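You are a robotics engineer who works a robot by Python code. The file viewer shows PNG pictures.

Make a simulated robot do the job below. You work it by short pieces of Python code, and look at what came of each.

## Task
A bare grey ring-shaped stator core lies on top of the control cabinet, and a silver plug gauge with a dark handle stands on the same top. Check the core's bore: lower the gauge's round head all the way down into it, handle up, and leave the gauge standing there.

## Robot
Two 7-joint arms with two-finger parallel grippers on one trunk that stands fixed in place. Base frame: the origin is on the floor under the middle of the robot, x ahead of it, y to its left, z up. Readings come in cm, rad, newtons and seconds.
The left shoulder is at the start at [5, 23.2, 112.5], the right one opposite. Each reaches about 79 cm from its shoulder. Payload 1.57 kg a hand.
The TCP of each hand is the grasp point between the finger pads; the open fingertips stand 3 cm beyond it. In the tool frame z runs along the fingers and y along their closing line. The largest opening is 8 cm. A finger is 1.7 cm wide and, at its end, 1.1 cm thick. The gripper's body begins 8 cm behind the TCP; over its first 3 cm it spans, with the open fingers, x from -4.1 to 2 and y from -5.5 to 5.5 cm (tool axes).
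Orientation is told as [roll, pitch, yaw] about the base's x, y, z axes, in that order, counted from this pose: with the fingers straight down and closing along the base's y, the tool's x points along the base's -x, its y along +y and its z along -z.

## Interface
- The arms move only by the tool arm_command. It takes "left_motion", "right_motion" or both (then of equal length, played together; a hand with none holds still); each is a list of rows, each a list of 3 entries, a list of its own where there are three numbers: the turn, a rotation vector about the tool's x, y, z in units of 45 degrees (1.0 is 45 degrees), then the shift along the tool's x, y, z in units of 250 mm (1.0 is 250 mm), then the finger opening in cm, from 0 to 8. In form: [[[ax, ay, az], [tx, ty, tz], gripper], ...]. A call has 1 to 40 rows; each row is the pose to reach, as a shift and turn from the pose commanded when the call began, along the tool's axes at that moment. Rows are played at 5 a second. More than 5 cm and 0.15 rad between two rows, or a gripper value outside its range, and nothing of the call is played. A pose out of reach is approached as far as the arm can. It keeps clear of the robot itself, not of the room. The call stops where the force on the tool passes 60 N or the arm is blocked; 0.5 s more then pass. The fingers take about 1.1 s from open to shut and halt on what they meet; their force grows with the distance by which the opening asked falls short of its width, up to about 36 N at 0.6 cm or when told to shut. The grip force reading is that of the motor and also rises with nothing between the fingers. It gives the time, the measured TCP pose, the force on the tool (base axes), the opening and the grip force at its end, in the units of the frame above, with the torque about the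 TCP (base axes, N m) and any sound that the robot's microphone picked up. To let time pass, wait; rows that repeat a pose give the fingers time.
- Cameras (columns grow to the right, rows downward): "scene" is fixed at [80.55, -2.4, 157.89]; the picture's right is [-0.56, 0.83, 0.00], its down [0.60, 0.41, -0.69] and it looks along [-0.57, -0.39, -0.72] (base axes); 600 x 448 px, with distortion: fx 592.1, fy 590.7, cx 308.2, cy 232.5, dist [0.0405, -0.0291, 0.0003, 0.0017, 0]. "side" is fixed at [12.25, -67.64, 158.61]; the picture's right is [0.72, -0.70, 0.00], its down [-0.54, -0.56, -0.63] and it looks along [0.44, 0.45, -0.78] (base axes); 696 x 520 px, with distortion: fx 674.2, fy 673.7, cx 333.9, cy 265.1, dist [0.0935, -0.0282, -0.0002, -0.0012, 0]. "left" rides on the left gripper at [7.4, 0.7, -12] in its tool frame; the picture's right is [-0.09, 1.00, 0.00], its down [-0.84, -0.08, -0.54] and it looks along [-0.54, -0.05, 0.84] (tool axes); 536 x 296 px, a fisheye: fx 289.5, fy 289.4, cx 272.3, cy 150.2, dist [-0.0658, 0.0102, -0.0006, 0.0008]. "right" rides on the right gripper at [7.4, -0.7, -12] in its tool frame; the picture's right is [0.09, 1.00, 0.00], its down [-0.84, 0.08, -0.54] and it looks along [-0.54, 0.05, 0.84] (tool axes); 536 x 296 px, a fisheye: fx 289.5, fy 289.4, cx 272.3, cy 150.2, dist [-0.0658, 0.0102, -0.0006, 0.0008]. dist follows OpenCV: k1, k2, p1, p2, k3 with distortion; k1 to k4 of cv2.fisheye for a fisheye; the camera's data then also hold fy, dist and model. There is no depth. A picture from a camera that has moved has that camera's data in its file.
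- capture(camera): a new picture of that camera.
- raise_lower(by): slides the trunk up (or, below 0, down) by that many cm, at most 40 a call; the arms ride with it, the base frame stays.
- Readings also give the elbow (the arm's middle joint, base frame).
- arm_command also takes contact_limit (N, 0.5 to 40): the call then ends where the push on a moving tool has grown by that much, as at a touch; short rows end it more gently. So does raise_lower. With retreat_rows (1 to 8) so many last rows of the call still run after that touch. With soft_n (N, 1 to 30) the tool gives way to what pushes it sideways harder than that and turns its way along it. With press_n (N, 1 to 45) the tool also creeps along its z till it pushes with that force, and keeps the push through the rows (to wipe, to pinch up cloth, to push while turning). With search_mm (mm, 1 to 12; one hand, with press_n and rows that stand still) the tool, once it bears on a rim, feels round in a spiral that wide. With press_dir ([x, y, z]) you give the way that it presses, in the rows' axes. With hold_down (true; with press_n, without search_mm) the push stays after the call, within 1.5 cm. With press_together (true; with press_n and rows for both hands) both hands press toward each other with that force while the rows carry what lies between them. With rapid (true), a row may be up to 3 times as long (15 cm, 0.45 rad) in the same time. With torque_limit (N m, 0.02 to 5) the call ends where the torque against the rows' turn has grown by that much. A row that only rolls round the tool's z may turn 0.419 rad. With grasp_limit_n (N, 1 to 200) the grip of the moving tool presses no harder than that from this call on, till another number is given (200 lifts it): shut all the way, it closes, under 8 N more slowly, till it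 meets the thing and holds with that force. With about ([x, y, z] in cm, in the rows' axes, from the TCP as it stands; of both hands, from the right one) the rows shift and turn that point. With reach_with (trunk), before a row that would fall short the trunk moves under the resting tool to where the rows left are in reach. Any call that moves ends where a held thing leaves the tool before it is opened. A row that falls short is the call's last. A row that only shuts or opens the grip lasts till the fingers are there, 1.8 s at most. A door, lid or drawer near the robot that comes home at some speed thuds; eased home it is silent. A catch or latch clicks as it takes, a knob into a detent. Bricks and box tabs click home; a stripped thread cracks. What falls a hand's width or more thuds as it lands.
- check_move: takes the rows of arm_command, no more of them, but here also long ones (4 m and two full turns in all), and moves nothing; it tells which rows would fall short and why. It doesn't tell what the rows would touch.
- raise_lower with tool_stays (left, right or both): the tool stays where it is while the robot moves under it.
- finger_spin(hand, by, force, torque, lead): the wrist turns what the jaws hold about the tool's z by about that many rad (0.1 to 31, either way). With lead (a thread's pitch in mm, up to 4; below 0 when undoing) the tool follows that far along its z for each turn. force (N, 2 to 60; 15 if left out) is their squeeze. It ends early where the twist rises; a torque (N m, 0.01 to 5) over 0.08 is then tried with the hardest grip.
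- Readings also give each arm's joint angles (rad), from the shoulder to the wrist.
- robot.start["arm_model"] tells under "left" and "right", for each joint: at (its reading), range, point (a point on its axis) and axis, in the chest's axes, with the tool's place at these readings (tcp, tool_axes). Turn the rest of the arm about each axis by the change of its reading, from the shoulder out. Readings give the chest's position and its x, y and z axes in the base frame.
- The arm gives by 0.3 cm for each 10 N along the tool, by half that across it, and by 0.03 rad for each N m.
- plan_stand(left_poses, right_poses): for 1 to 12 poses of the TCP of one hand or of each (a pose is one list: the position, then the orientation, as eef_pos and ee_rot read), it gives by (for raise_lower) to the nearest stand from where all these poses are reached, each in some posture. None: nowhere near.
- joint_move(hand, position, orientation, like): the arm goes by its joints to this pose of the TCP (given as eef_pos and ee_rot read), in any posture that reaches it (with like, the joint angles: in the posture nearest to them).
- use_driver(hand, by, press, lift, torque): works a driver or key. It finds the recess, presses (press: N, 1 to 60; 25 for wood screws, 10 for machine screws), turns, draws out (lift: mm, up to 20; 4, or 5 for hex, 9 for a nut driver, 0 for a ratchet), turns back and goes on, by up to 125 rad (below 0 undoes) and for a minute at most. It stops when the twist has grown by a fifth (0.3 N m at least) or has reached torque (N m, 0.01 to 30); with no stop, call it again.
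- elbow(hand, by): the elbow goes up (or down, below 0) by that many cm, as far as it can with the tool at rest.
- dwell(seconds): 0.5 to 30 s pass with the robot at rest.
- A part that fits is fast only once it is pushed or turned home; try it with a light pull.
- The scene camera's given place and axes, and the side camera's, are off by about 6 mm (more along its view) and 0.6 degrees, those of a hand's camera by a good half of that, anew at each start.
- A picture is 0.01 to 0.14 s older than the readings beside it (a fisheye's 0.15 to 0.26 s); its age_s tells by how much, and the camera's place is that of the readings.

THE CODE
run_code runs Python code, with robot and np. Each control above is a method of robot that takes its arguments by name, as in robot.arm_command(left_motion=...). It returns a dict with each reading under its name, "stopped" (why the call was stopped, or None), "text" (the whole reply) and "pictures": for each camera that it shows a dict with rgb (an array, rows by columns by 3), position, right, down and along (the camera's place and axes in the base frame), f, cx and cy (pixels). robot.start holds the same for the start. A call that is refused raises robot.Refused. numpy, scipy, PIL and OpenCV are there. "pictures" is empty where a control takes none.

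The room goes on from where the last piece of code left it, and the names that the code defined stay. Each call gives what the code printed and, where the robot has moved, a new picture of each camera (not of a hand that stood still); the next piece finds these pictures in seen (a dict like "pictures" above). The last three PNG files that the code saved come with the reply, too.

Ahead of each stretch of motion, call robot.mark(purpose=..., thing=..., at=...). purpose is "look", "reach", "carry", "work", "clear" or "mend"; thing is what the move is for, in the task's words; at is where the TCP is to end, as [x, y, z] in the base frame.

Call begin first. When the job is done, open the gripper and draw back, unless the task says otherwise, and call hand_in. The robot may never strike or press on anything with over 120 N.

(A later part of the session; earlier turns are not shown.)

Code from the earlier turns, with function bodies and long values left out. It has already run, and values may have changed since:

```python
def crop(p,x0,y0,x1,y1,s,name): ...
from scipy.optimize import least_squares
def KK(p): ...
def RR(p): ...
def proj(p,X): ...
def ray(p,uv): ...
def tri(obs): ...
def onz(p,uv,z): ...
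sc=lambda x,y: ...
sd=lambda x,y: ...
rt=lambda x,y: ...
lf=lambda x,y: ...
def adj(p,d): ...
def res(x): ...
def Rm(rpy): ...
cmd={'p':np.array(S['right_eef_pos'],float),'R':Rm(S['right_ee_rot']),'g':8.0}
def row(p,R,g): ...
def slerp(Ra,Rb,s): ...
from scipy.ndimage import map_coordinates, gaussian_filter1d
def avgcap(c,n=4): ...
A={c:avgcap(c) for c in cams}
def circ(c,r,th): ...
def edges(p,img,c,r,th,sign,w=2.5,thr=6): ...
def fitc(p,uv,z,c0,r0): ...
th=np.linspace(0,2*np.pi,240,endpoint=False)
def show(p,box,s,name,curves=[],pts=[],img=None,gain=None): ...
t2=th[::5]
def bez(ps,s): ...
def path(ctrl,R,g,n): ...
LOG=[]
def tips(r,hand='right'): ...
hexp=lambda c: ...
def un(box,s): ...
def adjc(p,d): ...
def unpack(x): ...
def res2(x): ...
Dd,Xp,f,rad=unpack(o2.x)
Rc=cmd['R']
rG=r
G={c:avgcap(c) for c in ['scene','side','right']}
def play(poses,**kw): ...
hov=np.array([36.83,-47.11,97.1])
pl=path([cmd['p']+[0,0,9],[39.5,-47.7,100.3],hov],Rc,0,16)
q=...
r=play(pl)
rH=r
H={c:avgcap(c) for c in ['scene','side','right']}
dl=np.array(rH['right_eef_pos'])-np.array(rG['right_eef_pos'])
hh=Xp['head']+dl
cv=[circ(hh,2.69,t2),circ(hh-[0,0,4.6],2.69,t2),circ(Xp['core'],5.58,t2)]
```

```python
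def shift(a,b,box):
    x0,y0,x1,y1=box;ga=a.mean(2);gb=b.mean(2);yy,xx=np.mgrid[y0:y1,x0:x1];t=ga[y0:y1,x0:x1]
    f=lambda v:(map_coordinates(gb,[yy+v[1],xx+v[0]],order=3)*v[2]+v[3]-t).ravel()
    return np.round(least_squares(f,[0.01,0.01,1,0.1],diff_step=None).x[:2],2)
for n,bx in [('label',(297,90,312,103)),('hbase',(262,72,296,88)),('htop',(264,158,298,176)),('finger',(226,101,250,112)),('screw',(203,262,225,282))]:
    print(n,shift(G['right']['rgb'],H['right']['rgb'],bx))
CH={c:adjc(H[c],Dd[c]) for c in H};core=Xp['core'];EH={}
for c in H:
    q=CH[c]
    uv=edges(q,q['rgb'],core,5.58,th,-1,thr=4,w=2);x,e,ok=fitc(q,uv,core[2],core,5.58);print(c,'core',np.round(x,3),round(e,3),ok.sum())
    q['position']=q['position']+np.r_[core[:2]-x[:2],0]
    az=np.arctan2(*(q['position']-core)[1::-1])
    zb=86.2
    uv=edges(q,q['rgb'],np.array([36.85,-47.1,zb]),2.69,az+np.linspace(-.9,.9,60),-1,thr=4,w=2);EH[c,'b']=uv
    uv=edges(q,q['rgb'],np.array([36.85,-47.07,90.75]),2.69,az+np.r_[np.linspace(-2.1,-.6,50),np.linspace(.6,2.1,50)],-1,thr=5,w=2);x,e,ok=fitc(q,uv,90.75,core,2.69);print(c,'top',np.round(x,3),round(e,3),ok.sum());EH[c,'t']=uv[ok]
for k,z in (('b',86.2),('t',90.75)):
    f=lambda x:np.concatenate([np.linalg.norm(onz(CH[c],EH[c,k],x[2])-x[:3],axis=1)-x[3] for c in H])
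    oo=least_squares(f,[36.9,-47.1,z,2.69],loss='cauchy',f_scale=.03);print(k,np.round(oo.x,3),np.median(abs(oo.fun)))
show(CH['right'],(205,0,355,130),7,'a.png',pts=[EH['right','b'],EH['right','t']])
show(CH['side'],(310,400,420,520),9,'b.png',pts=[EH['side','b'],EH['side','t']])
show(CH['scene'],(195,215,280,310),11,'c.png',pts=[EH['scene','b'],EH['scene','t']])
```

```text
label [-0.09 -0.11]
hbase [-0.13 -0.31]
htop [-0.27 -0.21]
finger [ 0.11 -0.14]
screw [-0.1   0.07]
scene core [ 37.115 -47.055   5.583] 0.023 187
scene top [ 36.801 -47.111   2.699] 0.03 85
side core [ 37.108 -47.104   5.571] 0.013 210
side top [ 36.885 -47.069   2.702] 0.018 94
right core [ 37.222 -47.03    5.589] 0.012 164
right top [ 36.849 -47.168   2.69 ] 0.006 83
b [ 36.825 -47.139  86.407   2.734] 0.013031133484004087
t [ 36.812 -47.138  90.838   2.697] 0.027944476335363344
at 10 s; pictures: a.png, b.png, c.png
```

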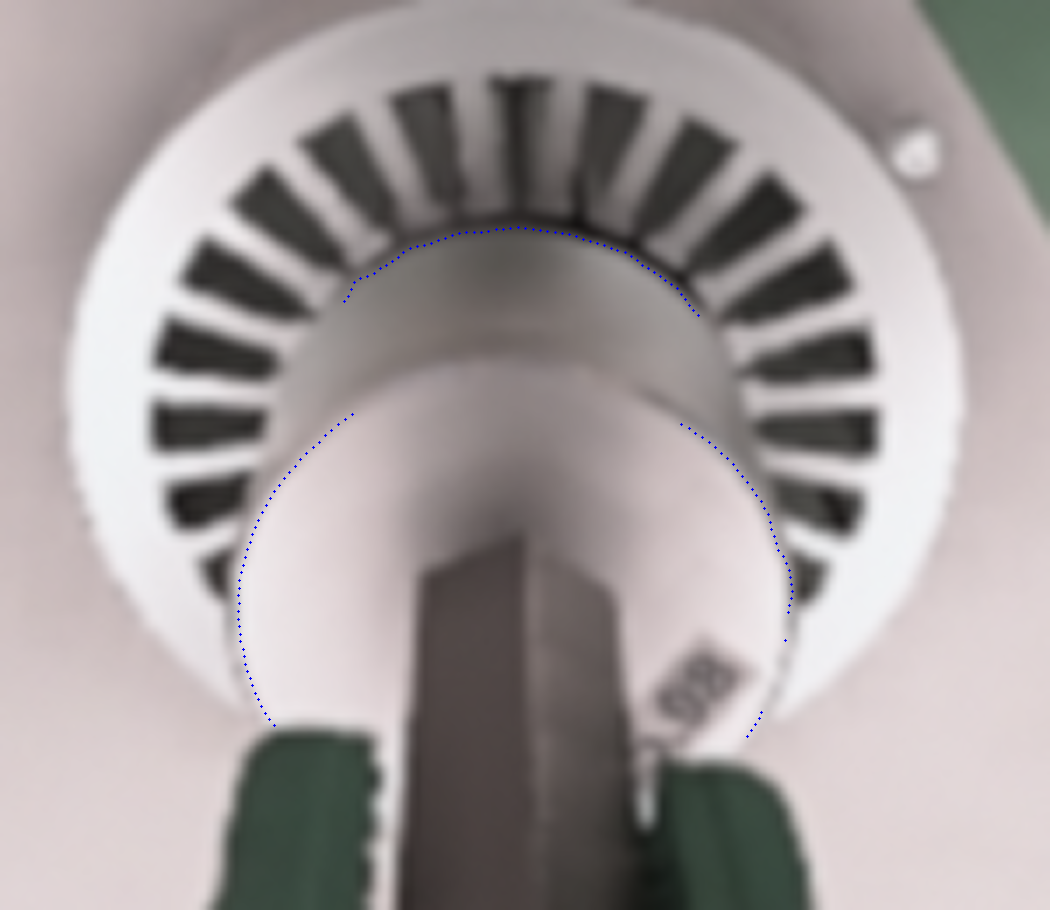

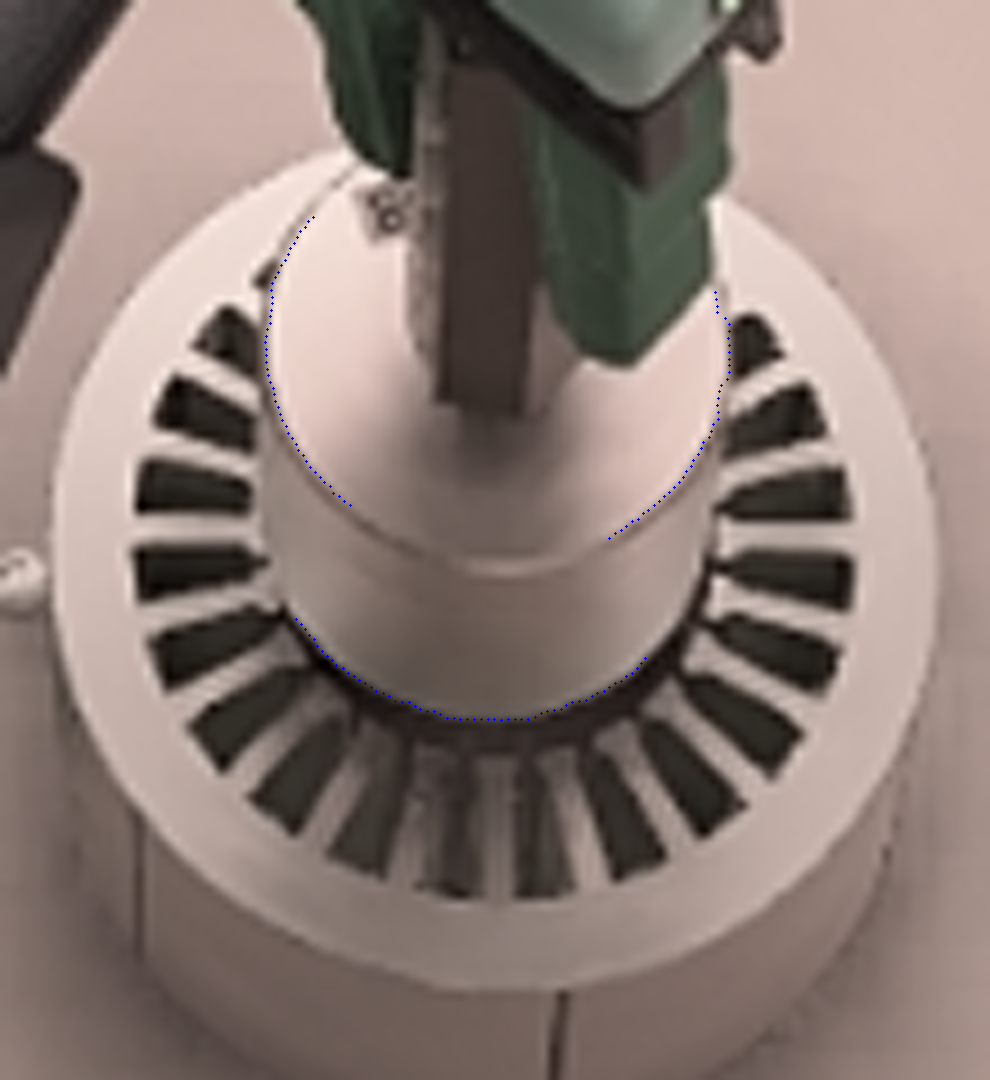

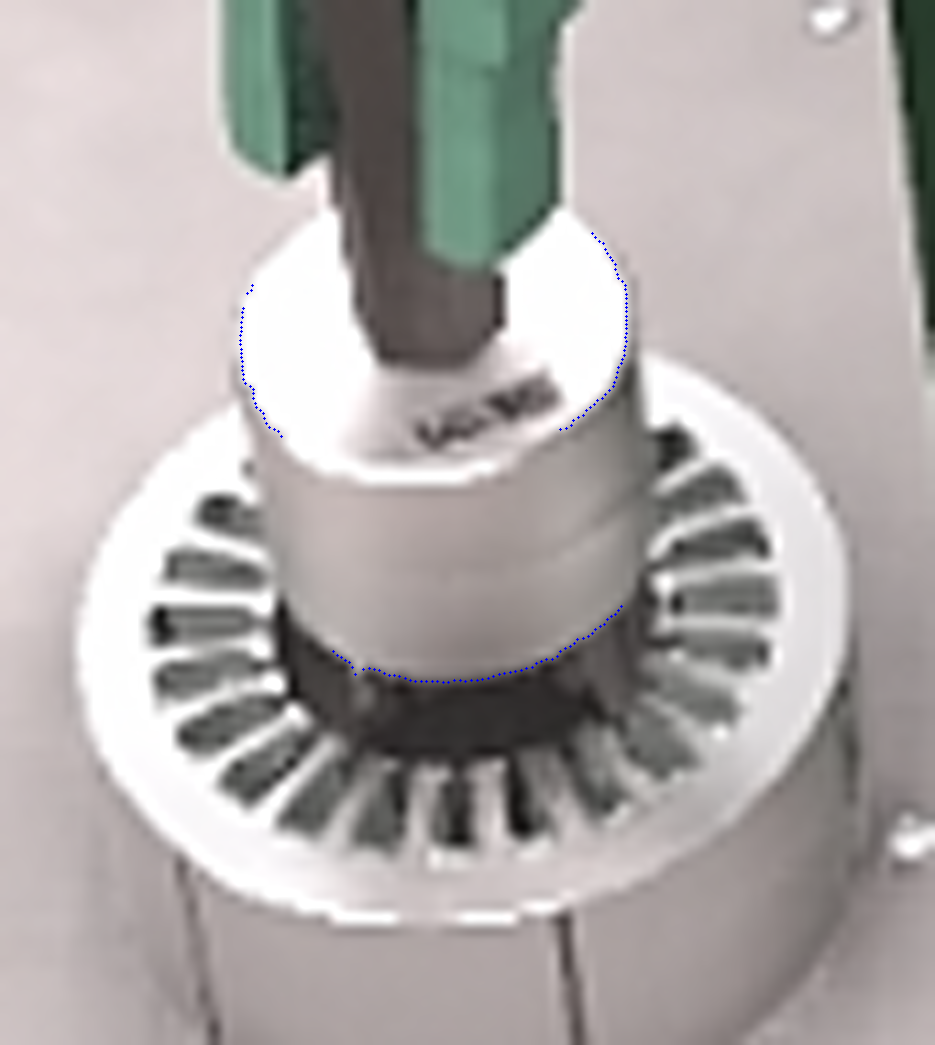

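```python
p0=cmd['p'].copy();dxy=np.array([0.265,0.04,0])
pl=[(p0+dxy*s-[0,0,dz],Rc,0) for s,dz in [(.5,.15),(.9,.35),(1,.55),(1,.75),(1,.95),(1,1.15),(1,1.35),(1,1.55),(1,1.8),(1,2.1)]]
pl+=[(p0+dxy-[0,0,dz],Rc,0) for dz in [2.5,2.95,3.4,3.85,4.3,4.75,5.2,5.55,5.85,6.1,6.3,6.5,6.7]]
robot.mark(purpose='carry',thing='plug gauge',at=[float(v) for v in p0+dxy-[0,0,6.5]])
r=play(pl,contact_limit=7)
```

```text
clock: 12.4
right_eef_pos: [37.12, -47.04, 95.43]
right_ee_rot: [0.0, -0.134, 0.036]
right_wrist_force: [-1.4, -0.1, -9.7]
right_ft_torque: [-0.02, 0.14, 0.03]
right_grip_width: 2.19
right_grasp_force: 35.5
right_joint angles: [-0.045, 2.093, -0.25, 1.859, 2.007, -1.038, 0.11]
right_elbow: [7.56, -48.88, 126.55]
right joints allow a turn about the tool's z of: [3.316, -3.142]
trunk travel left (down, up): [-29.3, 15.0]
chest position: [0.04, -0.04, 112.4]
chest axes: [[1.0, 0.0, -0.0004], [0.0, 1.0, 0.0006], [0.0004, -0.0006, 1.0]]
stopped in row 10 (right hand): the force on the tool changed by as much as was asked; the commanded pose now lies on the row's line, as far along as the tool got
at 12 s; pictures: scene, right, side
```

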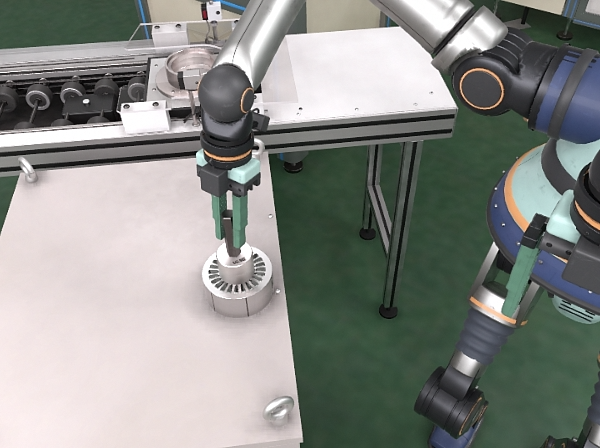

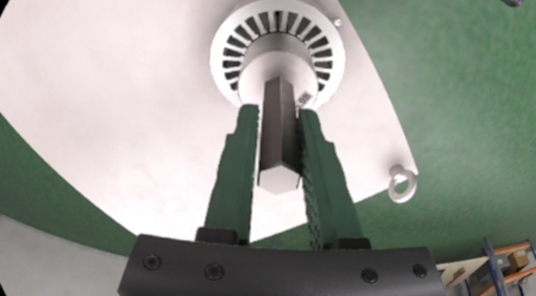

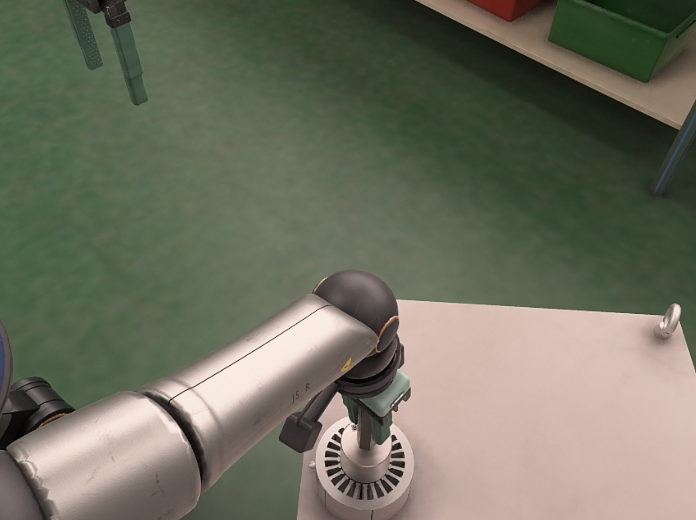

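```python
rI=r
def measure(zt,xy,bottom=True):
    I={c:avgcap(c) for c in ['scene','side','right']}
    for n,bx in [('label',(297,90,312,103)),('hbase',(262,72,296,88)),('htop',(264,158,298,176))]:
        print(n,shift(H['right']['rgb'],I['right']['rgb'],bx))
    CI={c:adjc(I[c],Dd[c]) for c in I};EI={}
    for c in I:
        q=CI[c]
        uv=edges(q,q['rgb'],core,5.58,th,-1,thr=4,w=2.5);x,e,ok=fitc(q,uv,core[2],core,5.58);print(c,'core',np.round(x,3),round(e,3),ok.sum())
        q['position']=q['position']+np.r_[core[:2]-x[:2],0]
        az=np.arctan2(*(q['position']-core)[1::-1])
        uv=edges(q,q['rgb'],np.r_[xy,zt],2.69,az+np.r_[np.linspace(-2.1,-.6,50),np.linspace(.6,2.1,50)],-1,thr=5,w=2);x,e,ok=fitc(q,uv,zt,core,2.69);print(c,'top',np.round(x,3),round(e,3),ok.sum());EI[c]=uv[ok]
    f=lambda x:np.concatenate([np.linalg.norm(onz(CI[c],EI[c],x[2])-x[:3],axis=1)-x[3] for c in I])
    oo=least_squares(f,[*xy,zt,2.69],loss='cauchy',f_scale=.03);print('top',np.round(oo.x,3),np.median(abs(oo.fun)))
    show(CI['right'],(205,0,355,130),7,'a.png');show(CI['side'],(310,400,420,520),9,'b.png');show(CI['scene'],(195,215,280,310),11,'c.png')
    return CI
CI=measure(89.25,core[:2])
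```

```text
label [ 0.01 -0.04]
hbase [0.02 0.03]
htop [ 0.01 -0.02]
scene core [ 37.112 -47.058   5.584] 0.028 187
scene top [ 37.204 -47.047   2.713] 0.04 75
side core [ 37.107 -47.105   5.57 ] 0.015 206
side top [ 37.246 -47.005   2.729] 0.015 92
right core [ 37.213 -47.01    5.536] 0.015 160
right top [ 37.136 -47.058   2.666] 0.013 96
top [ 37.208 -47.035  89.27    2.709] 0.023189889200652125
at 12 s; pictures: a.png, b.png, c.png
```

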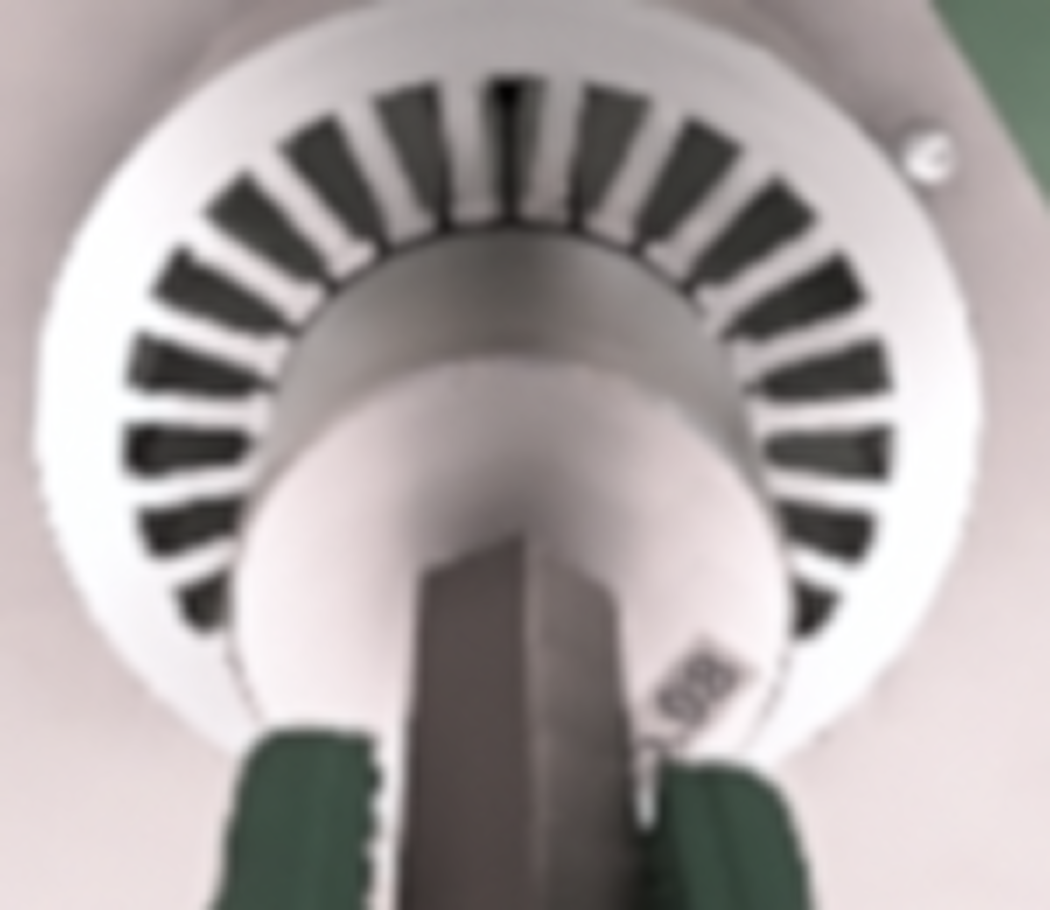

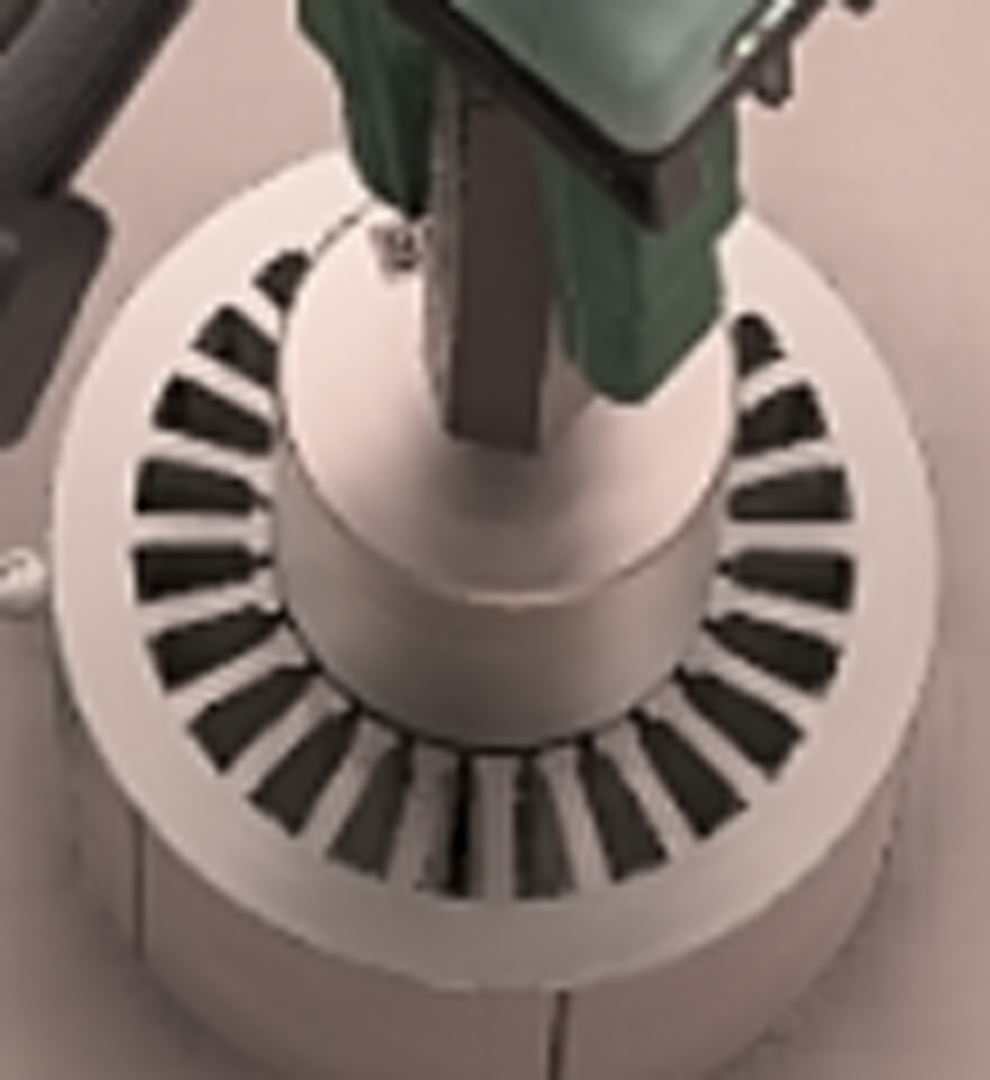

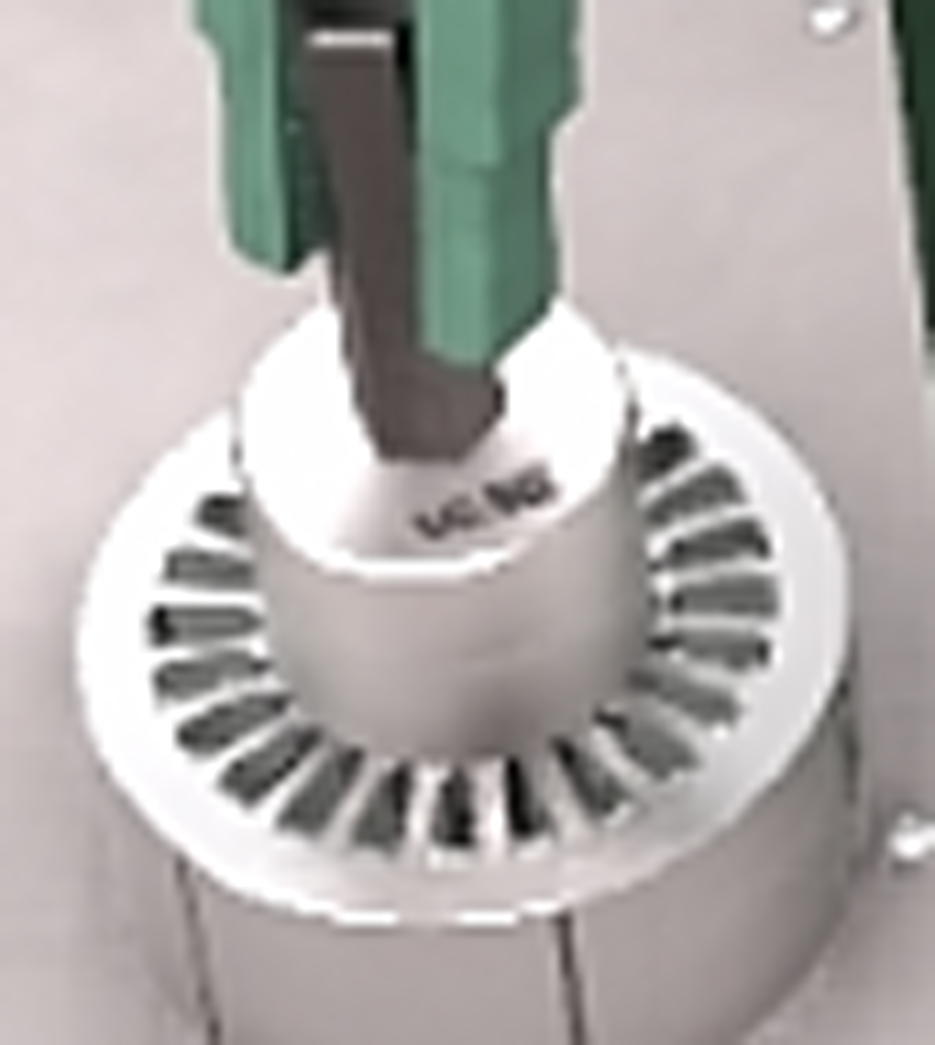

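```python
cmd['R']=Rc;p0=cmd['p'].copy();dxy=np.array([-0.11,-0.03,0])
pl=[(p0+dxy*s-[0,0,dz],Rc,0) for s,dz in [(.7,.08),(1,.25),(1,.5),(1,.85)]]
pl+=[(p0+dxy-[0,0,dz],Rc,0) for dz in [1.25,1.7,2.15,2.6,3.05,3.5,3.9,4.25,4.5,4.7,4.85,5.0,5.15]]
robot.mark(purpose='carry',thing='plug gauge',at=[float(v) for v in p0+dxy-[0,0,4.85]])
r=play(pl,contact_limit=12)
```

```text
clock: 14.4
right_eef_pos: [36.91, -47.11, 94.5]
right_ee_rot: [-0.004, -0.136, 0.038]
right_wrist_force: [-1.4, 0.7, -8.6]
right_ft_torque: [0.05, 0.19, 0.0]
right_grip_width: 2.19
right_grasp_force: 35.7
right_joint angles: [-0.058, 2.079, -0.255, 1.868, 1.979, -1.018, 0.124]
right_elbow: [7.75, -49.07, 126.07]
right joints allow a turn about the tool's z of: [3.316, -3.142]
trunk travel left (down, up): [-29.3, 15.0]
chest position: [0.02, -0.01, 112.42]
chest axes: [[1.0, 0.0, -0.0001], [0.0, 1.0, 0.0003], [0.0001, -0.0003, 1.0]]
stopped in row 8 (right hand): the force on the tool changed by as much as was asked; the commanded pose now lies on the row's line, as far along as the tool got
at 14 s; pictures: scene, right, side
```

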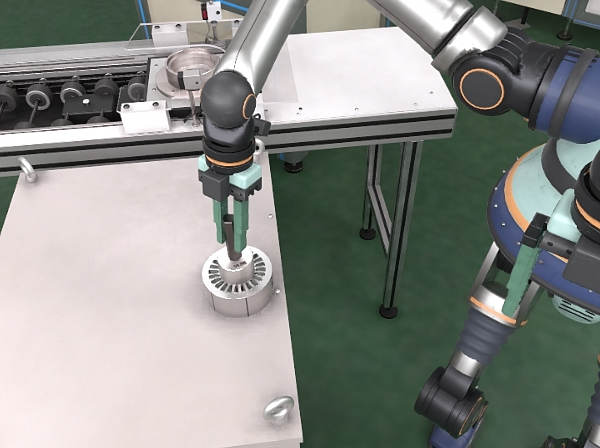

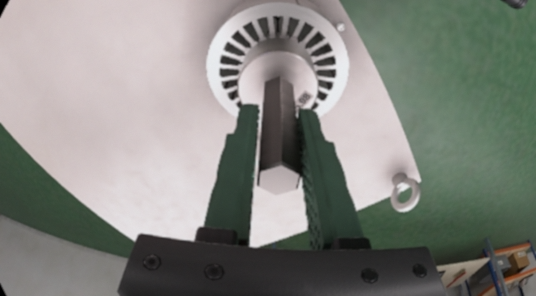

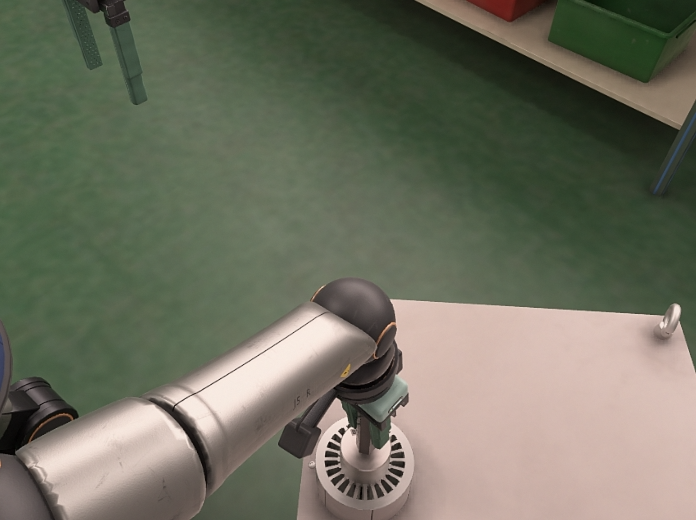

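```python
rJ=r
CJ=measure(88.33,core[:2])
```

```text
label [ 0.01 -0.04]
hbase [-0.01  0.05]
htop [0.02 0.01]
scene core [ 37.107 -47.066   5.584] 0.025 196
scene top [ 37.194 -46.996   2.7  ] 0.039 67
side core [ 37.109 -47.102   5.571] 0.014 195
side top [ 37.136 -47.031   2.727] 0.016 95
right core [ 37.343 -47.036   5.679] 0.012 143
right top [ 37.002 -47.088   2.725] 0.008 91
top [ 37.101 -47.078  88.241   2.728] 0.03790858279021725
at 14 s; pictures: a.png, b.png, c.png
```

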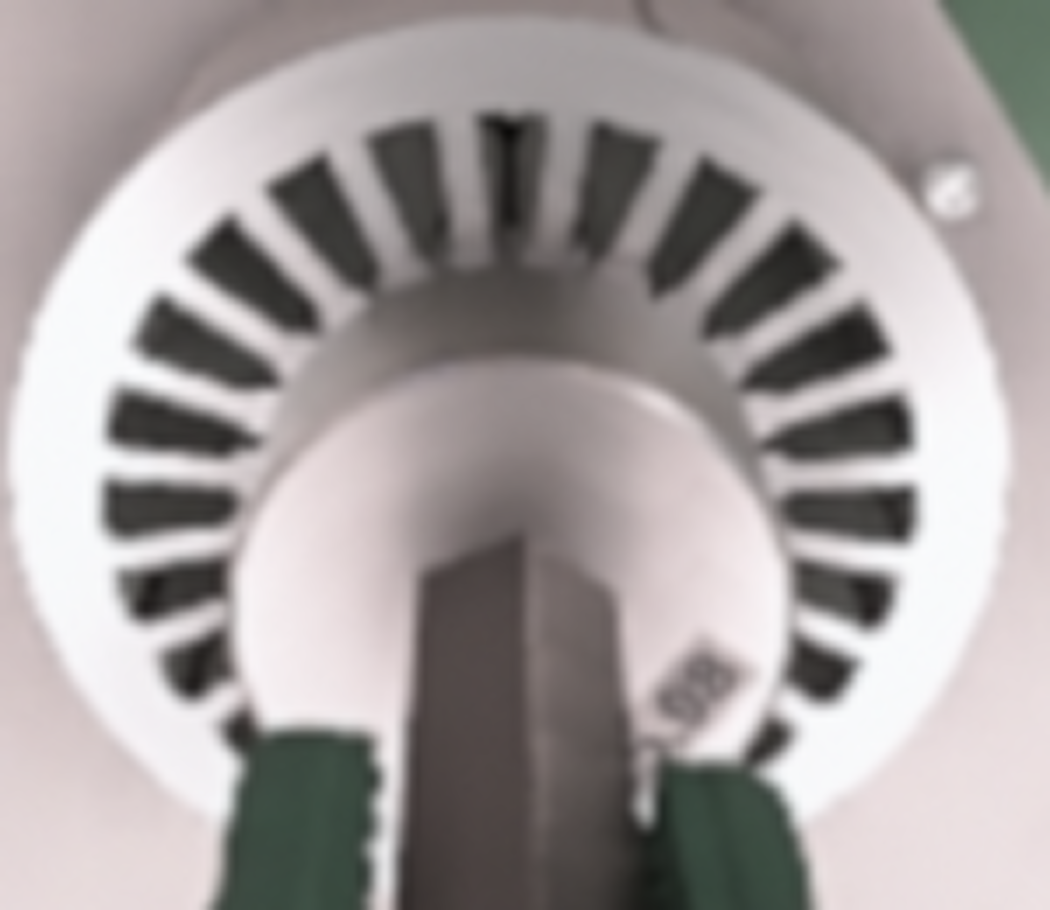

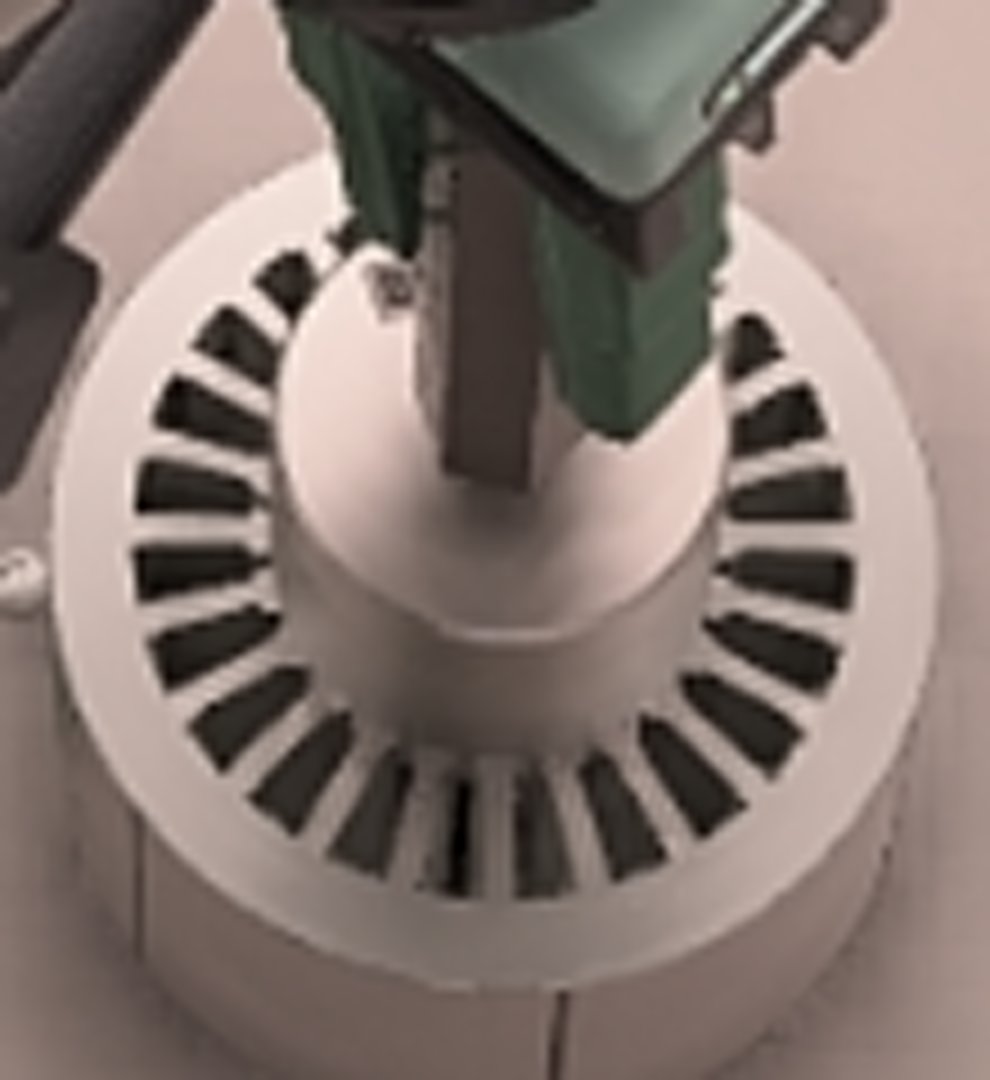

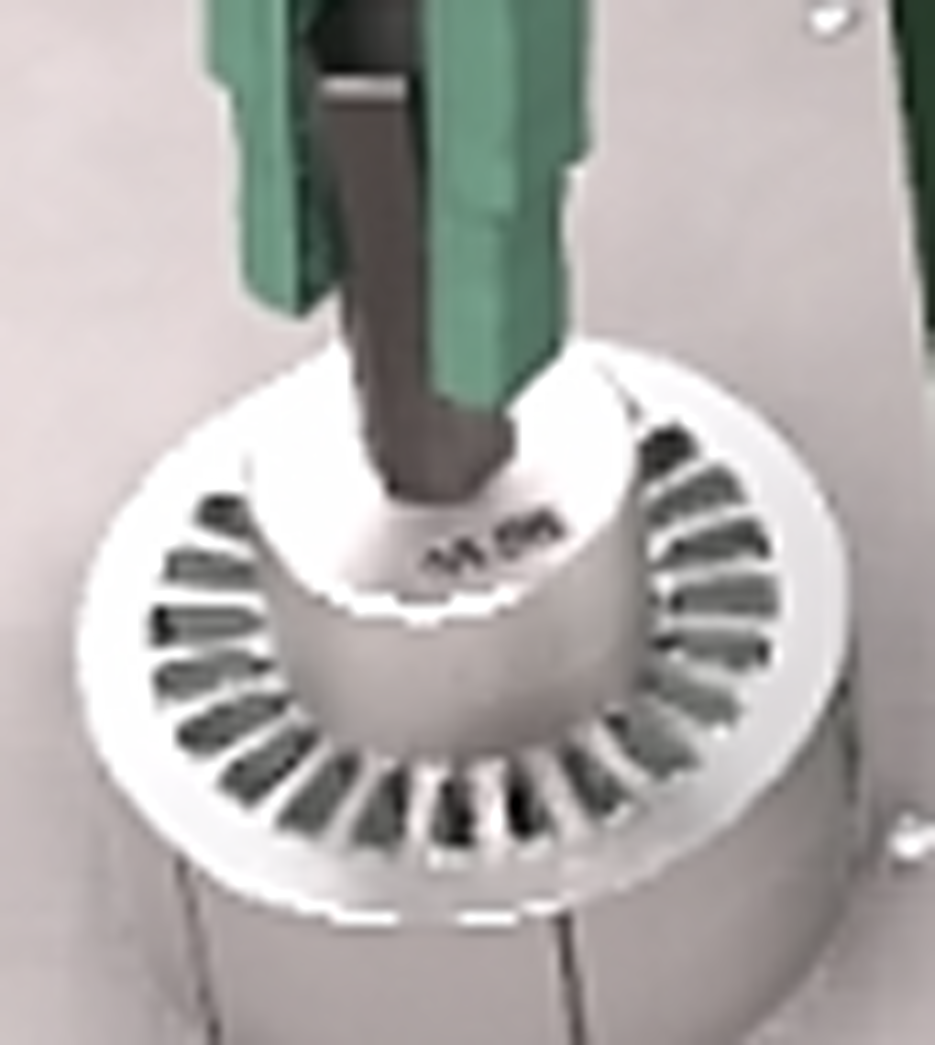

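```python
cmd['R']=Rc;p0=cmd['p'].copy()
robot.mark(purpose='work',thing='plug gauge',at=[float(p0[0]),float(p0[1]),90.6])
pd=[float(v) for v in Rc.T@[0,0,-1.]]
r=robot.arm_command(right_motion=[[[0,0,0],[0,0,0],0.0]]*15,press_n=11,press_dir=pd,soft_n=2)
LOG.append(r);print('\n'.join(l for l in r['text'].split('\n') if not l.startswith('left')))
cmd['p'],cmd['R']=np.array(r['right_eef_pos'],float),Rm(r['right_ee_rot'])
```

```text
clock: 17.8
right_eef_pos: [36.94, -47.1, 90.57]
right_ee_rot: [0.0, -0.14, 0.037]
right_wrist_force: [0.4, 1.0, -10.4]
right_mean force: [-1.31, -0.63, -7.9]
right_ft_torque: [0.09, 0.05, -0.02]
right_grip_width: 2.19
right_grasp_force: 36.0
right_joint angles: [-0.134, 2.023, -0.262, 1.876, 1.897, -0.937, 0.164]
right_elbow: [8.34, -49.76, 124.27]
right joints allow a turn about the tool's z of: [3.491, -3.142]
trunk travel left (down, up): [-29.3, 15.0]
chest position: [0.09, -0.07, 112.4]
chest axes: [[1.0, 0.0, -0.0009], [0.0, 1.0, 0.001], [0.0009, -0.001, 1.0]]
at 18 s; pictures: scene, right, side
```

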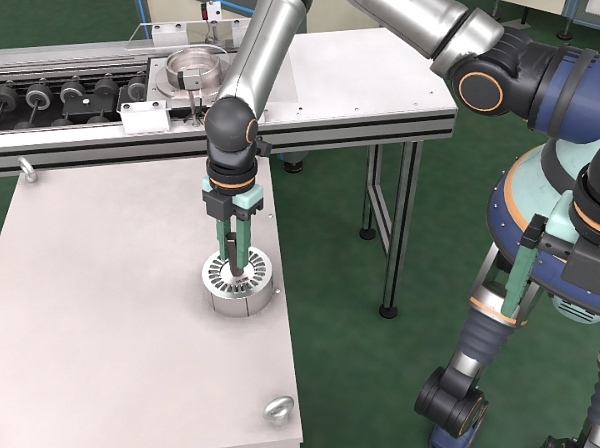

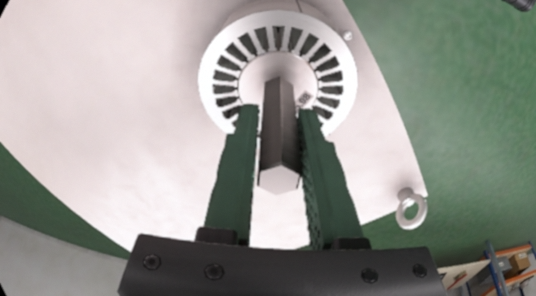

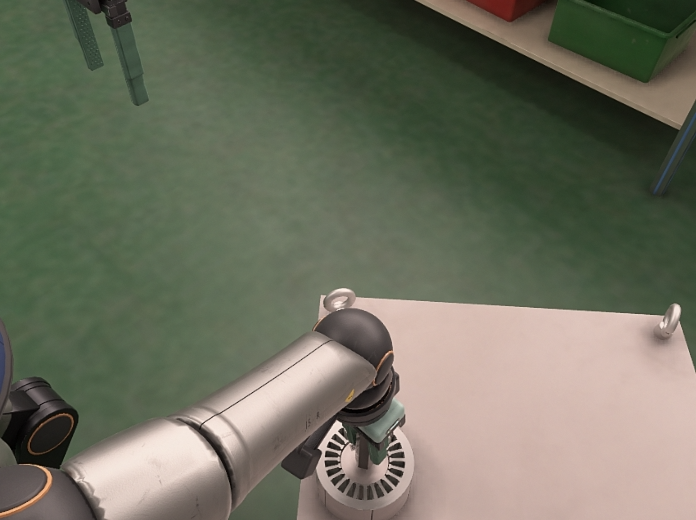

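```python
p0=cmd['p'].copy();Rn=cmd['R']
robot.mark(purpose='work',thing='plug gauge',at=[float(p0[0]),float(p0[1]),90.45])
r=play([(p0-[0,0,dz],Rn,0) for dz in [.15,.3,.42]])
```

```text
clock: 18.5
right_eef_pos: [36.92, -47.09, 90.58]
right_ee_rot: [-0.001, -0.141, 0.037]
right_wrist_force: [-0.2, -2.7, -5.2]
right_ft_torque: [0.16, 0.12, 0.0]
right_grip_width: 2.19
right_grasp_force: 36.3
right_joint angles: [-0.136, 2.021, -0.26, 1.874, 1.895, -0.937, 0.164]
right_elbow: [8.34, -49.76, 124.27]
right joints allow a turn about the tool's z of: [3.491, -3.142]
trunk travel left (down, up): [-29.3, 15.0]
chest position: [0.03, -0.04, 112.42]
chest axes: [[1.0, 0.0, -0.0003], [0.0, 1.0, 0.0006], [0.0003, -0.0006, 1.0]]
at 19 s; pictures: scene, side
```

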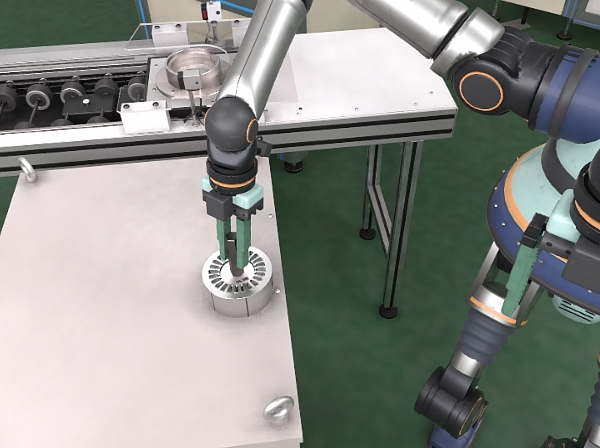

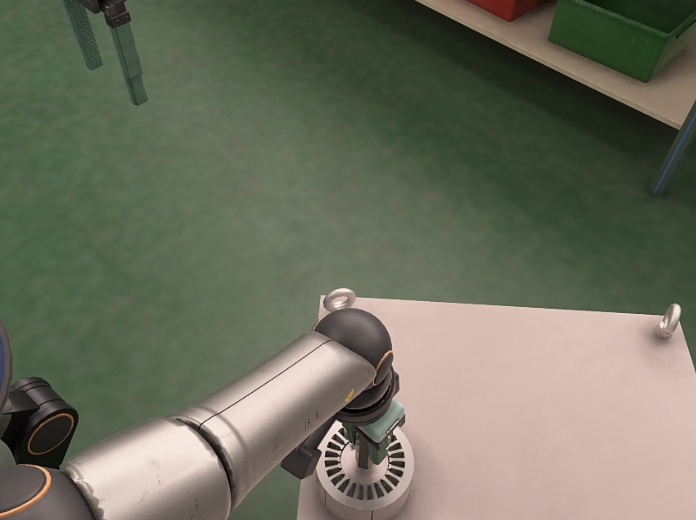

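```python
p0=cmd['p'].copy();end=p0+[-4,1.5,15]
robot.mark(purpose='clear',thing='plug gauge',at=[float(v) for v in end])
cmd['g']=4.5
pl=[(p0,Rn,4.5)]+path([p0+[-1,0,9],end],Rn,8.0,8)
r=play(pl)
CK=measure(84.38,core[:2])
for c in ['scene','side']:
    print(c,shift(A[c]['rgb'],CK[c]['rgb'],(205,285,272,315) if c=='scene' else (316,490,412,516)))
show(CK['side'],(300,385,430,520),8,'b.png',[hexp(np.r_[core[:2],Xp['htop'][2]]),circ(np.r_[core[:2],Xp['head'][2]],2.69,t2)])
show(CK['scene'],(195,215,280,320),10,'c.png',[hexp(np.r_[core[:2],Xp['htop'][2]]),circ(np.r_[core[:2],Xp['head'][2]],2.69,t2)])
```

```text
clock: 22.1
right_eef_pos: [32.86, -45.51, 105.38]
right_ee_rot: [-0.008, -0.144, 0.036]
right_wrist_force: [-0.3, 0.4, 0.6]
right_ft_torque: [-0.01, 0.01, -0.03]
right_grip_width: 7.89
right_grasp_force: 0.1
right_joint angles: [0.3, 2.238, -0.319, 1.936, 2.166, -1.257, 0.068]
right_elbow: [1.56, -46.72, 129.7]
right joints allow a turn about the tool's z of: [3.142, -3.142]
trunk travel left (down, up): [-29.3, 15.0]
chest position: [-0.1, 0.07, 112.46]
chest axes: [[1.0, 0.0, -0.0001], [0.0, 1.0, 0.0001], [0.0001, -0.0001, 1.0]]
label [14.82  6.61]
hbase [1.79 0.77]
htop [19.27  0.46]
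scene core [ 37.105 -47.073   5.587] 0.029 205
scene top [ 37.127 -47.052   2.693] 0.044 77
side core [ 37.112 -47.102   5.572] 0.011 222
side top [ 37.066 -47.102   2.694] 0.022 78
right core [ 37.311 -47.198   5.56 ] 0.02 196
right top [ 37.002 -47.092   2.696] 0.045 72
top [ 37.077 -47.092  84.32    2.694] 0.02725610142081525
scene [-0.04  0.12]
side [-0.01  0.03]
at 22 s; pictures: scene, right, side, a.png, b.png, c.png
```

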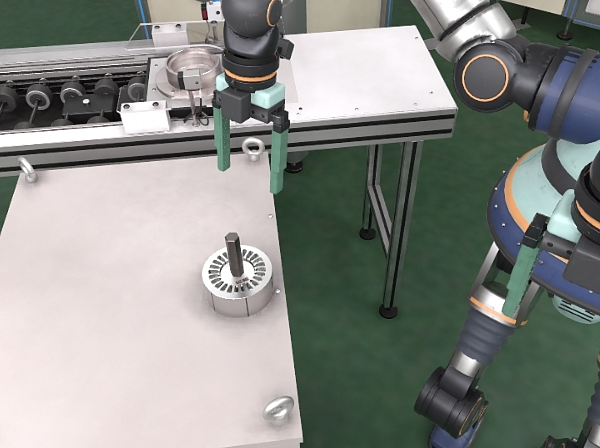

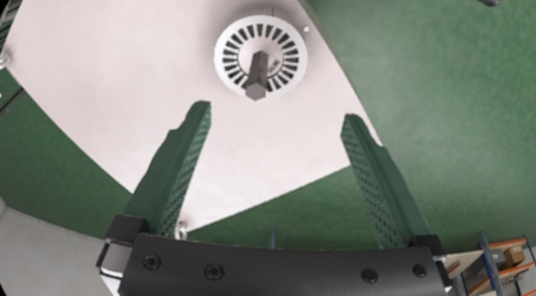

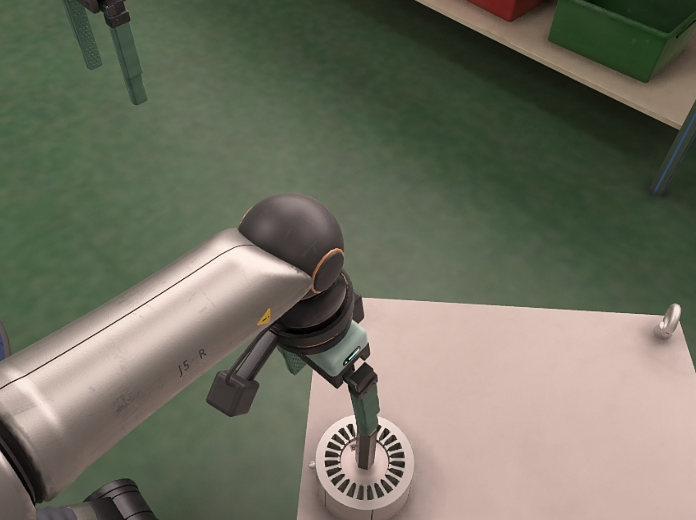

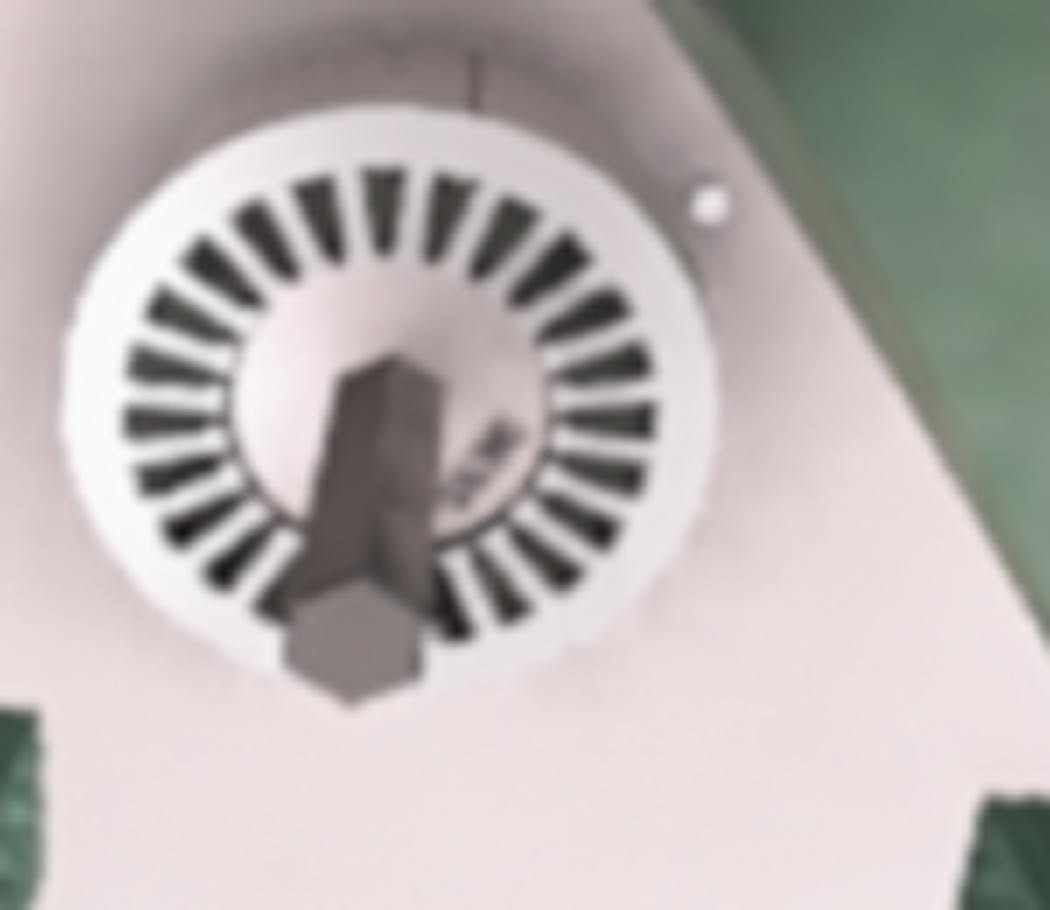

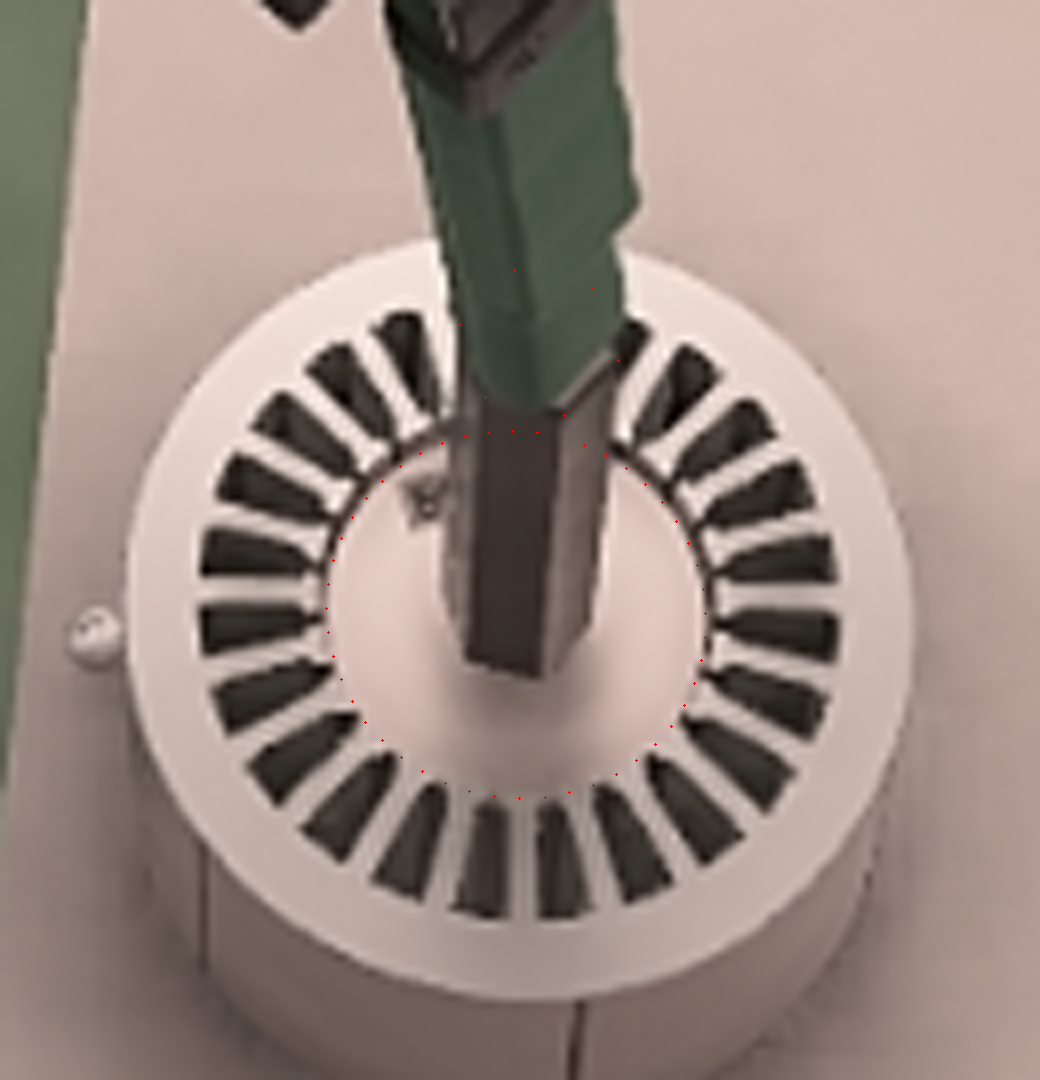

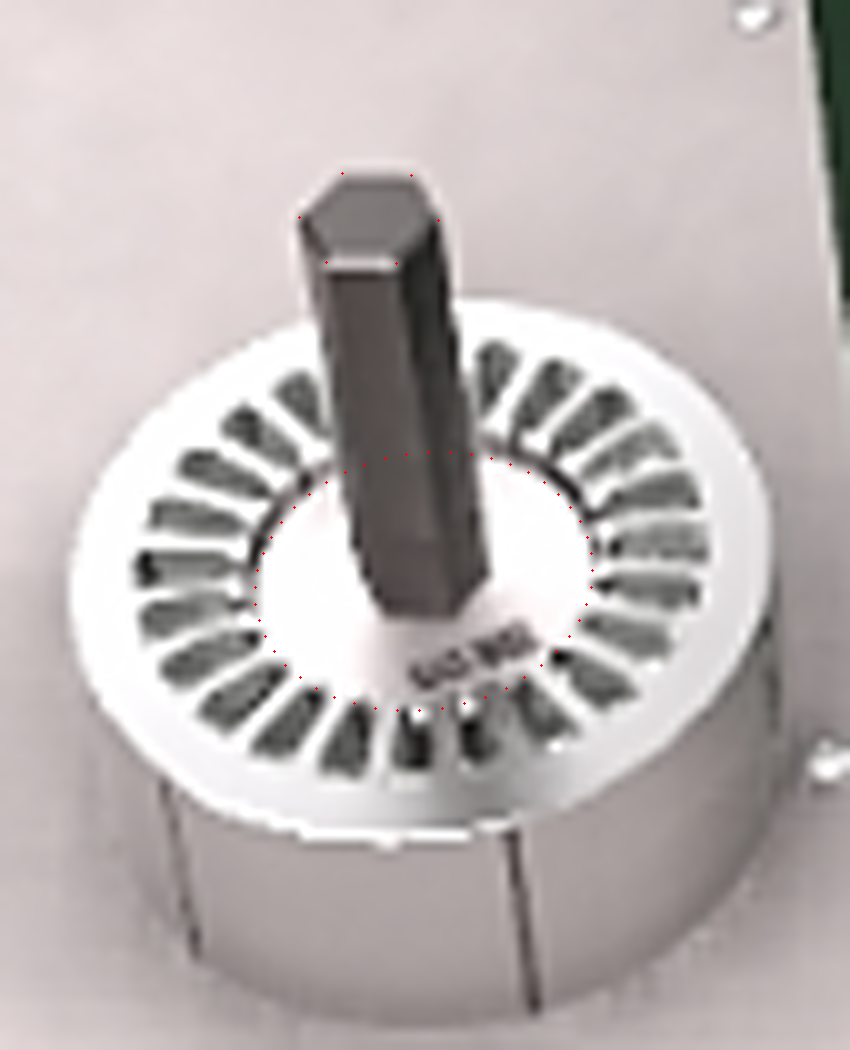

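Request:
hand_in()

```text
Handed in.
```

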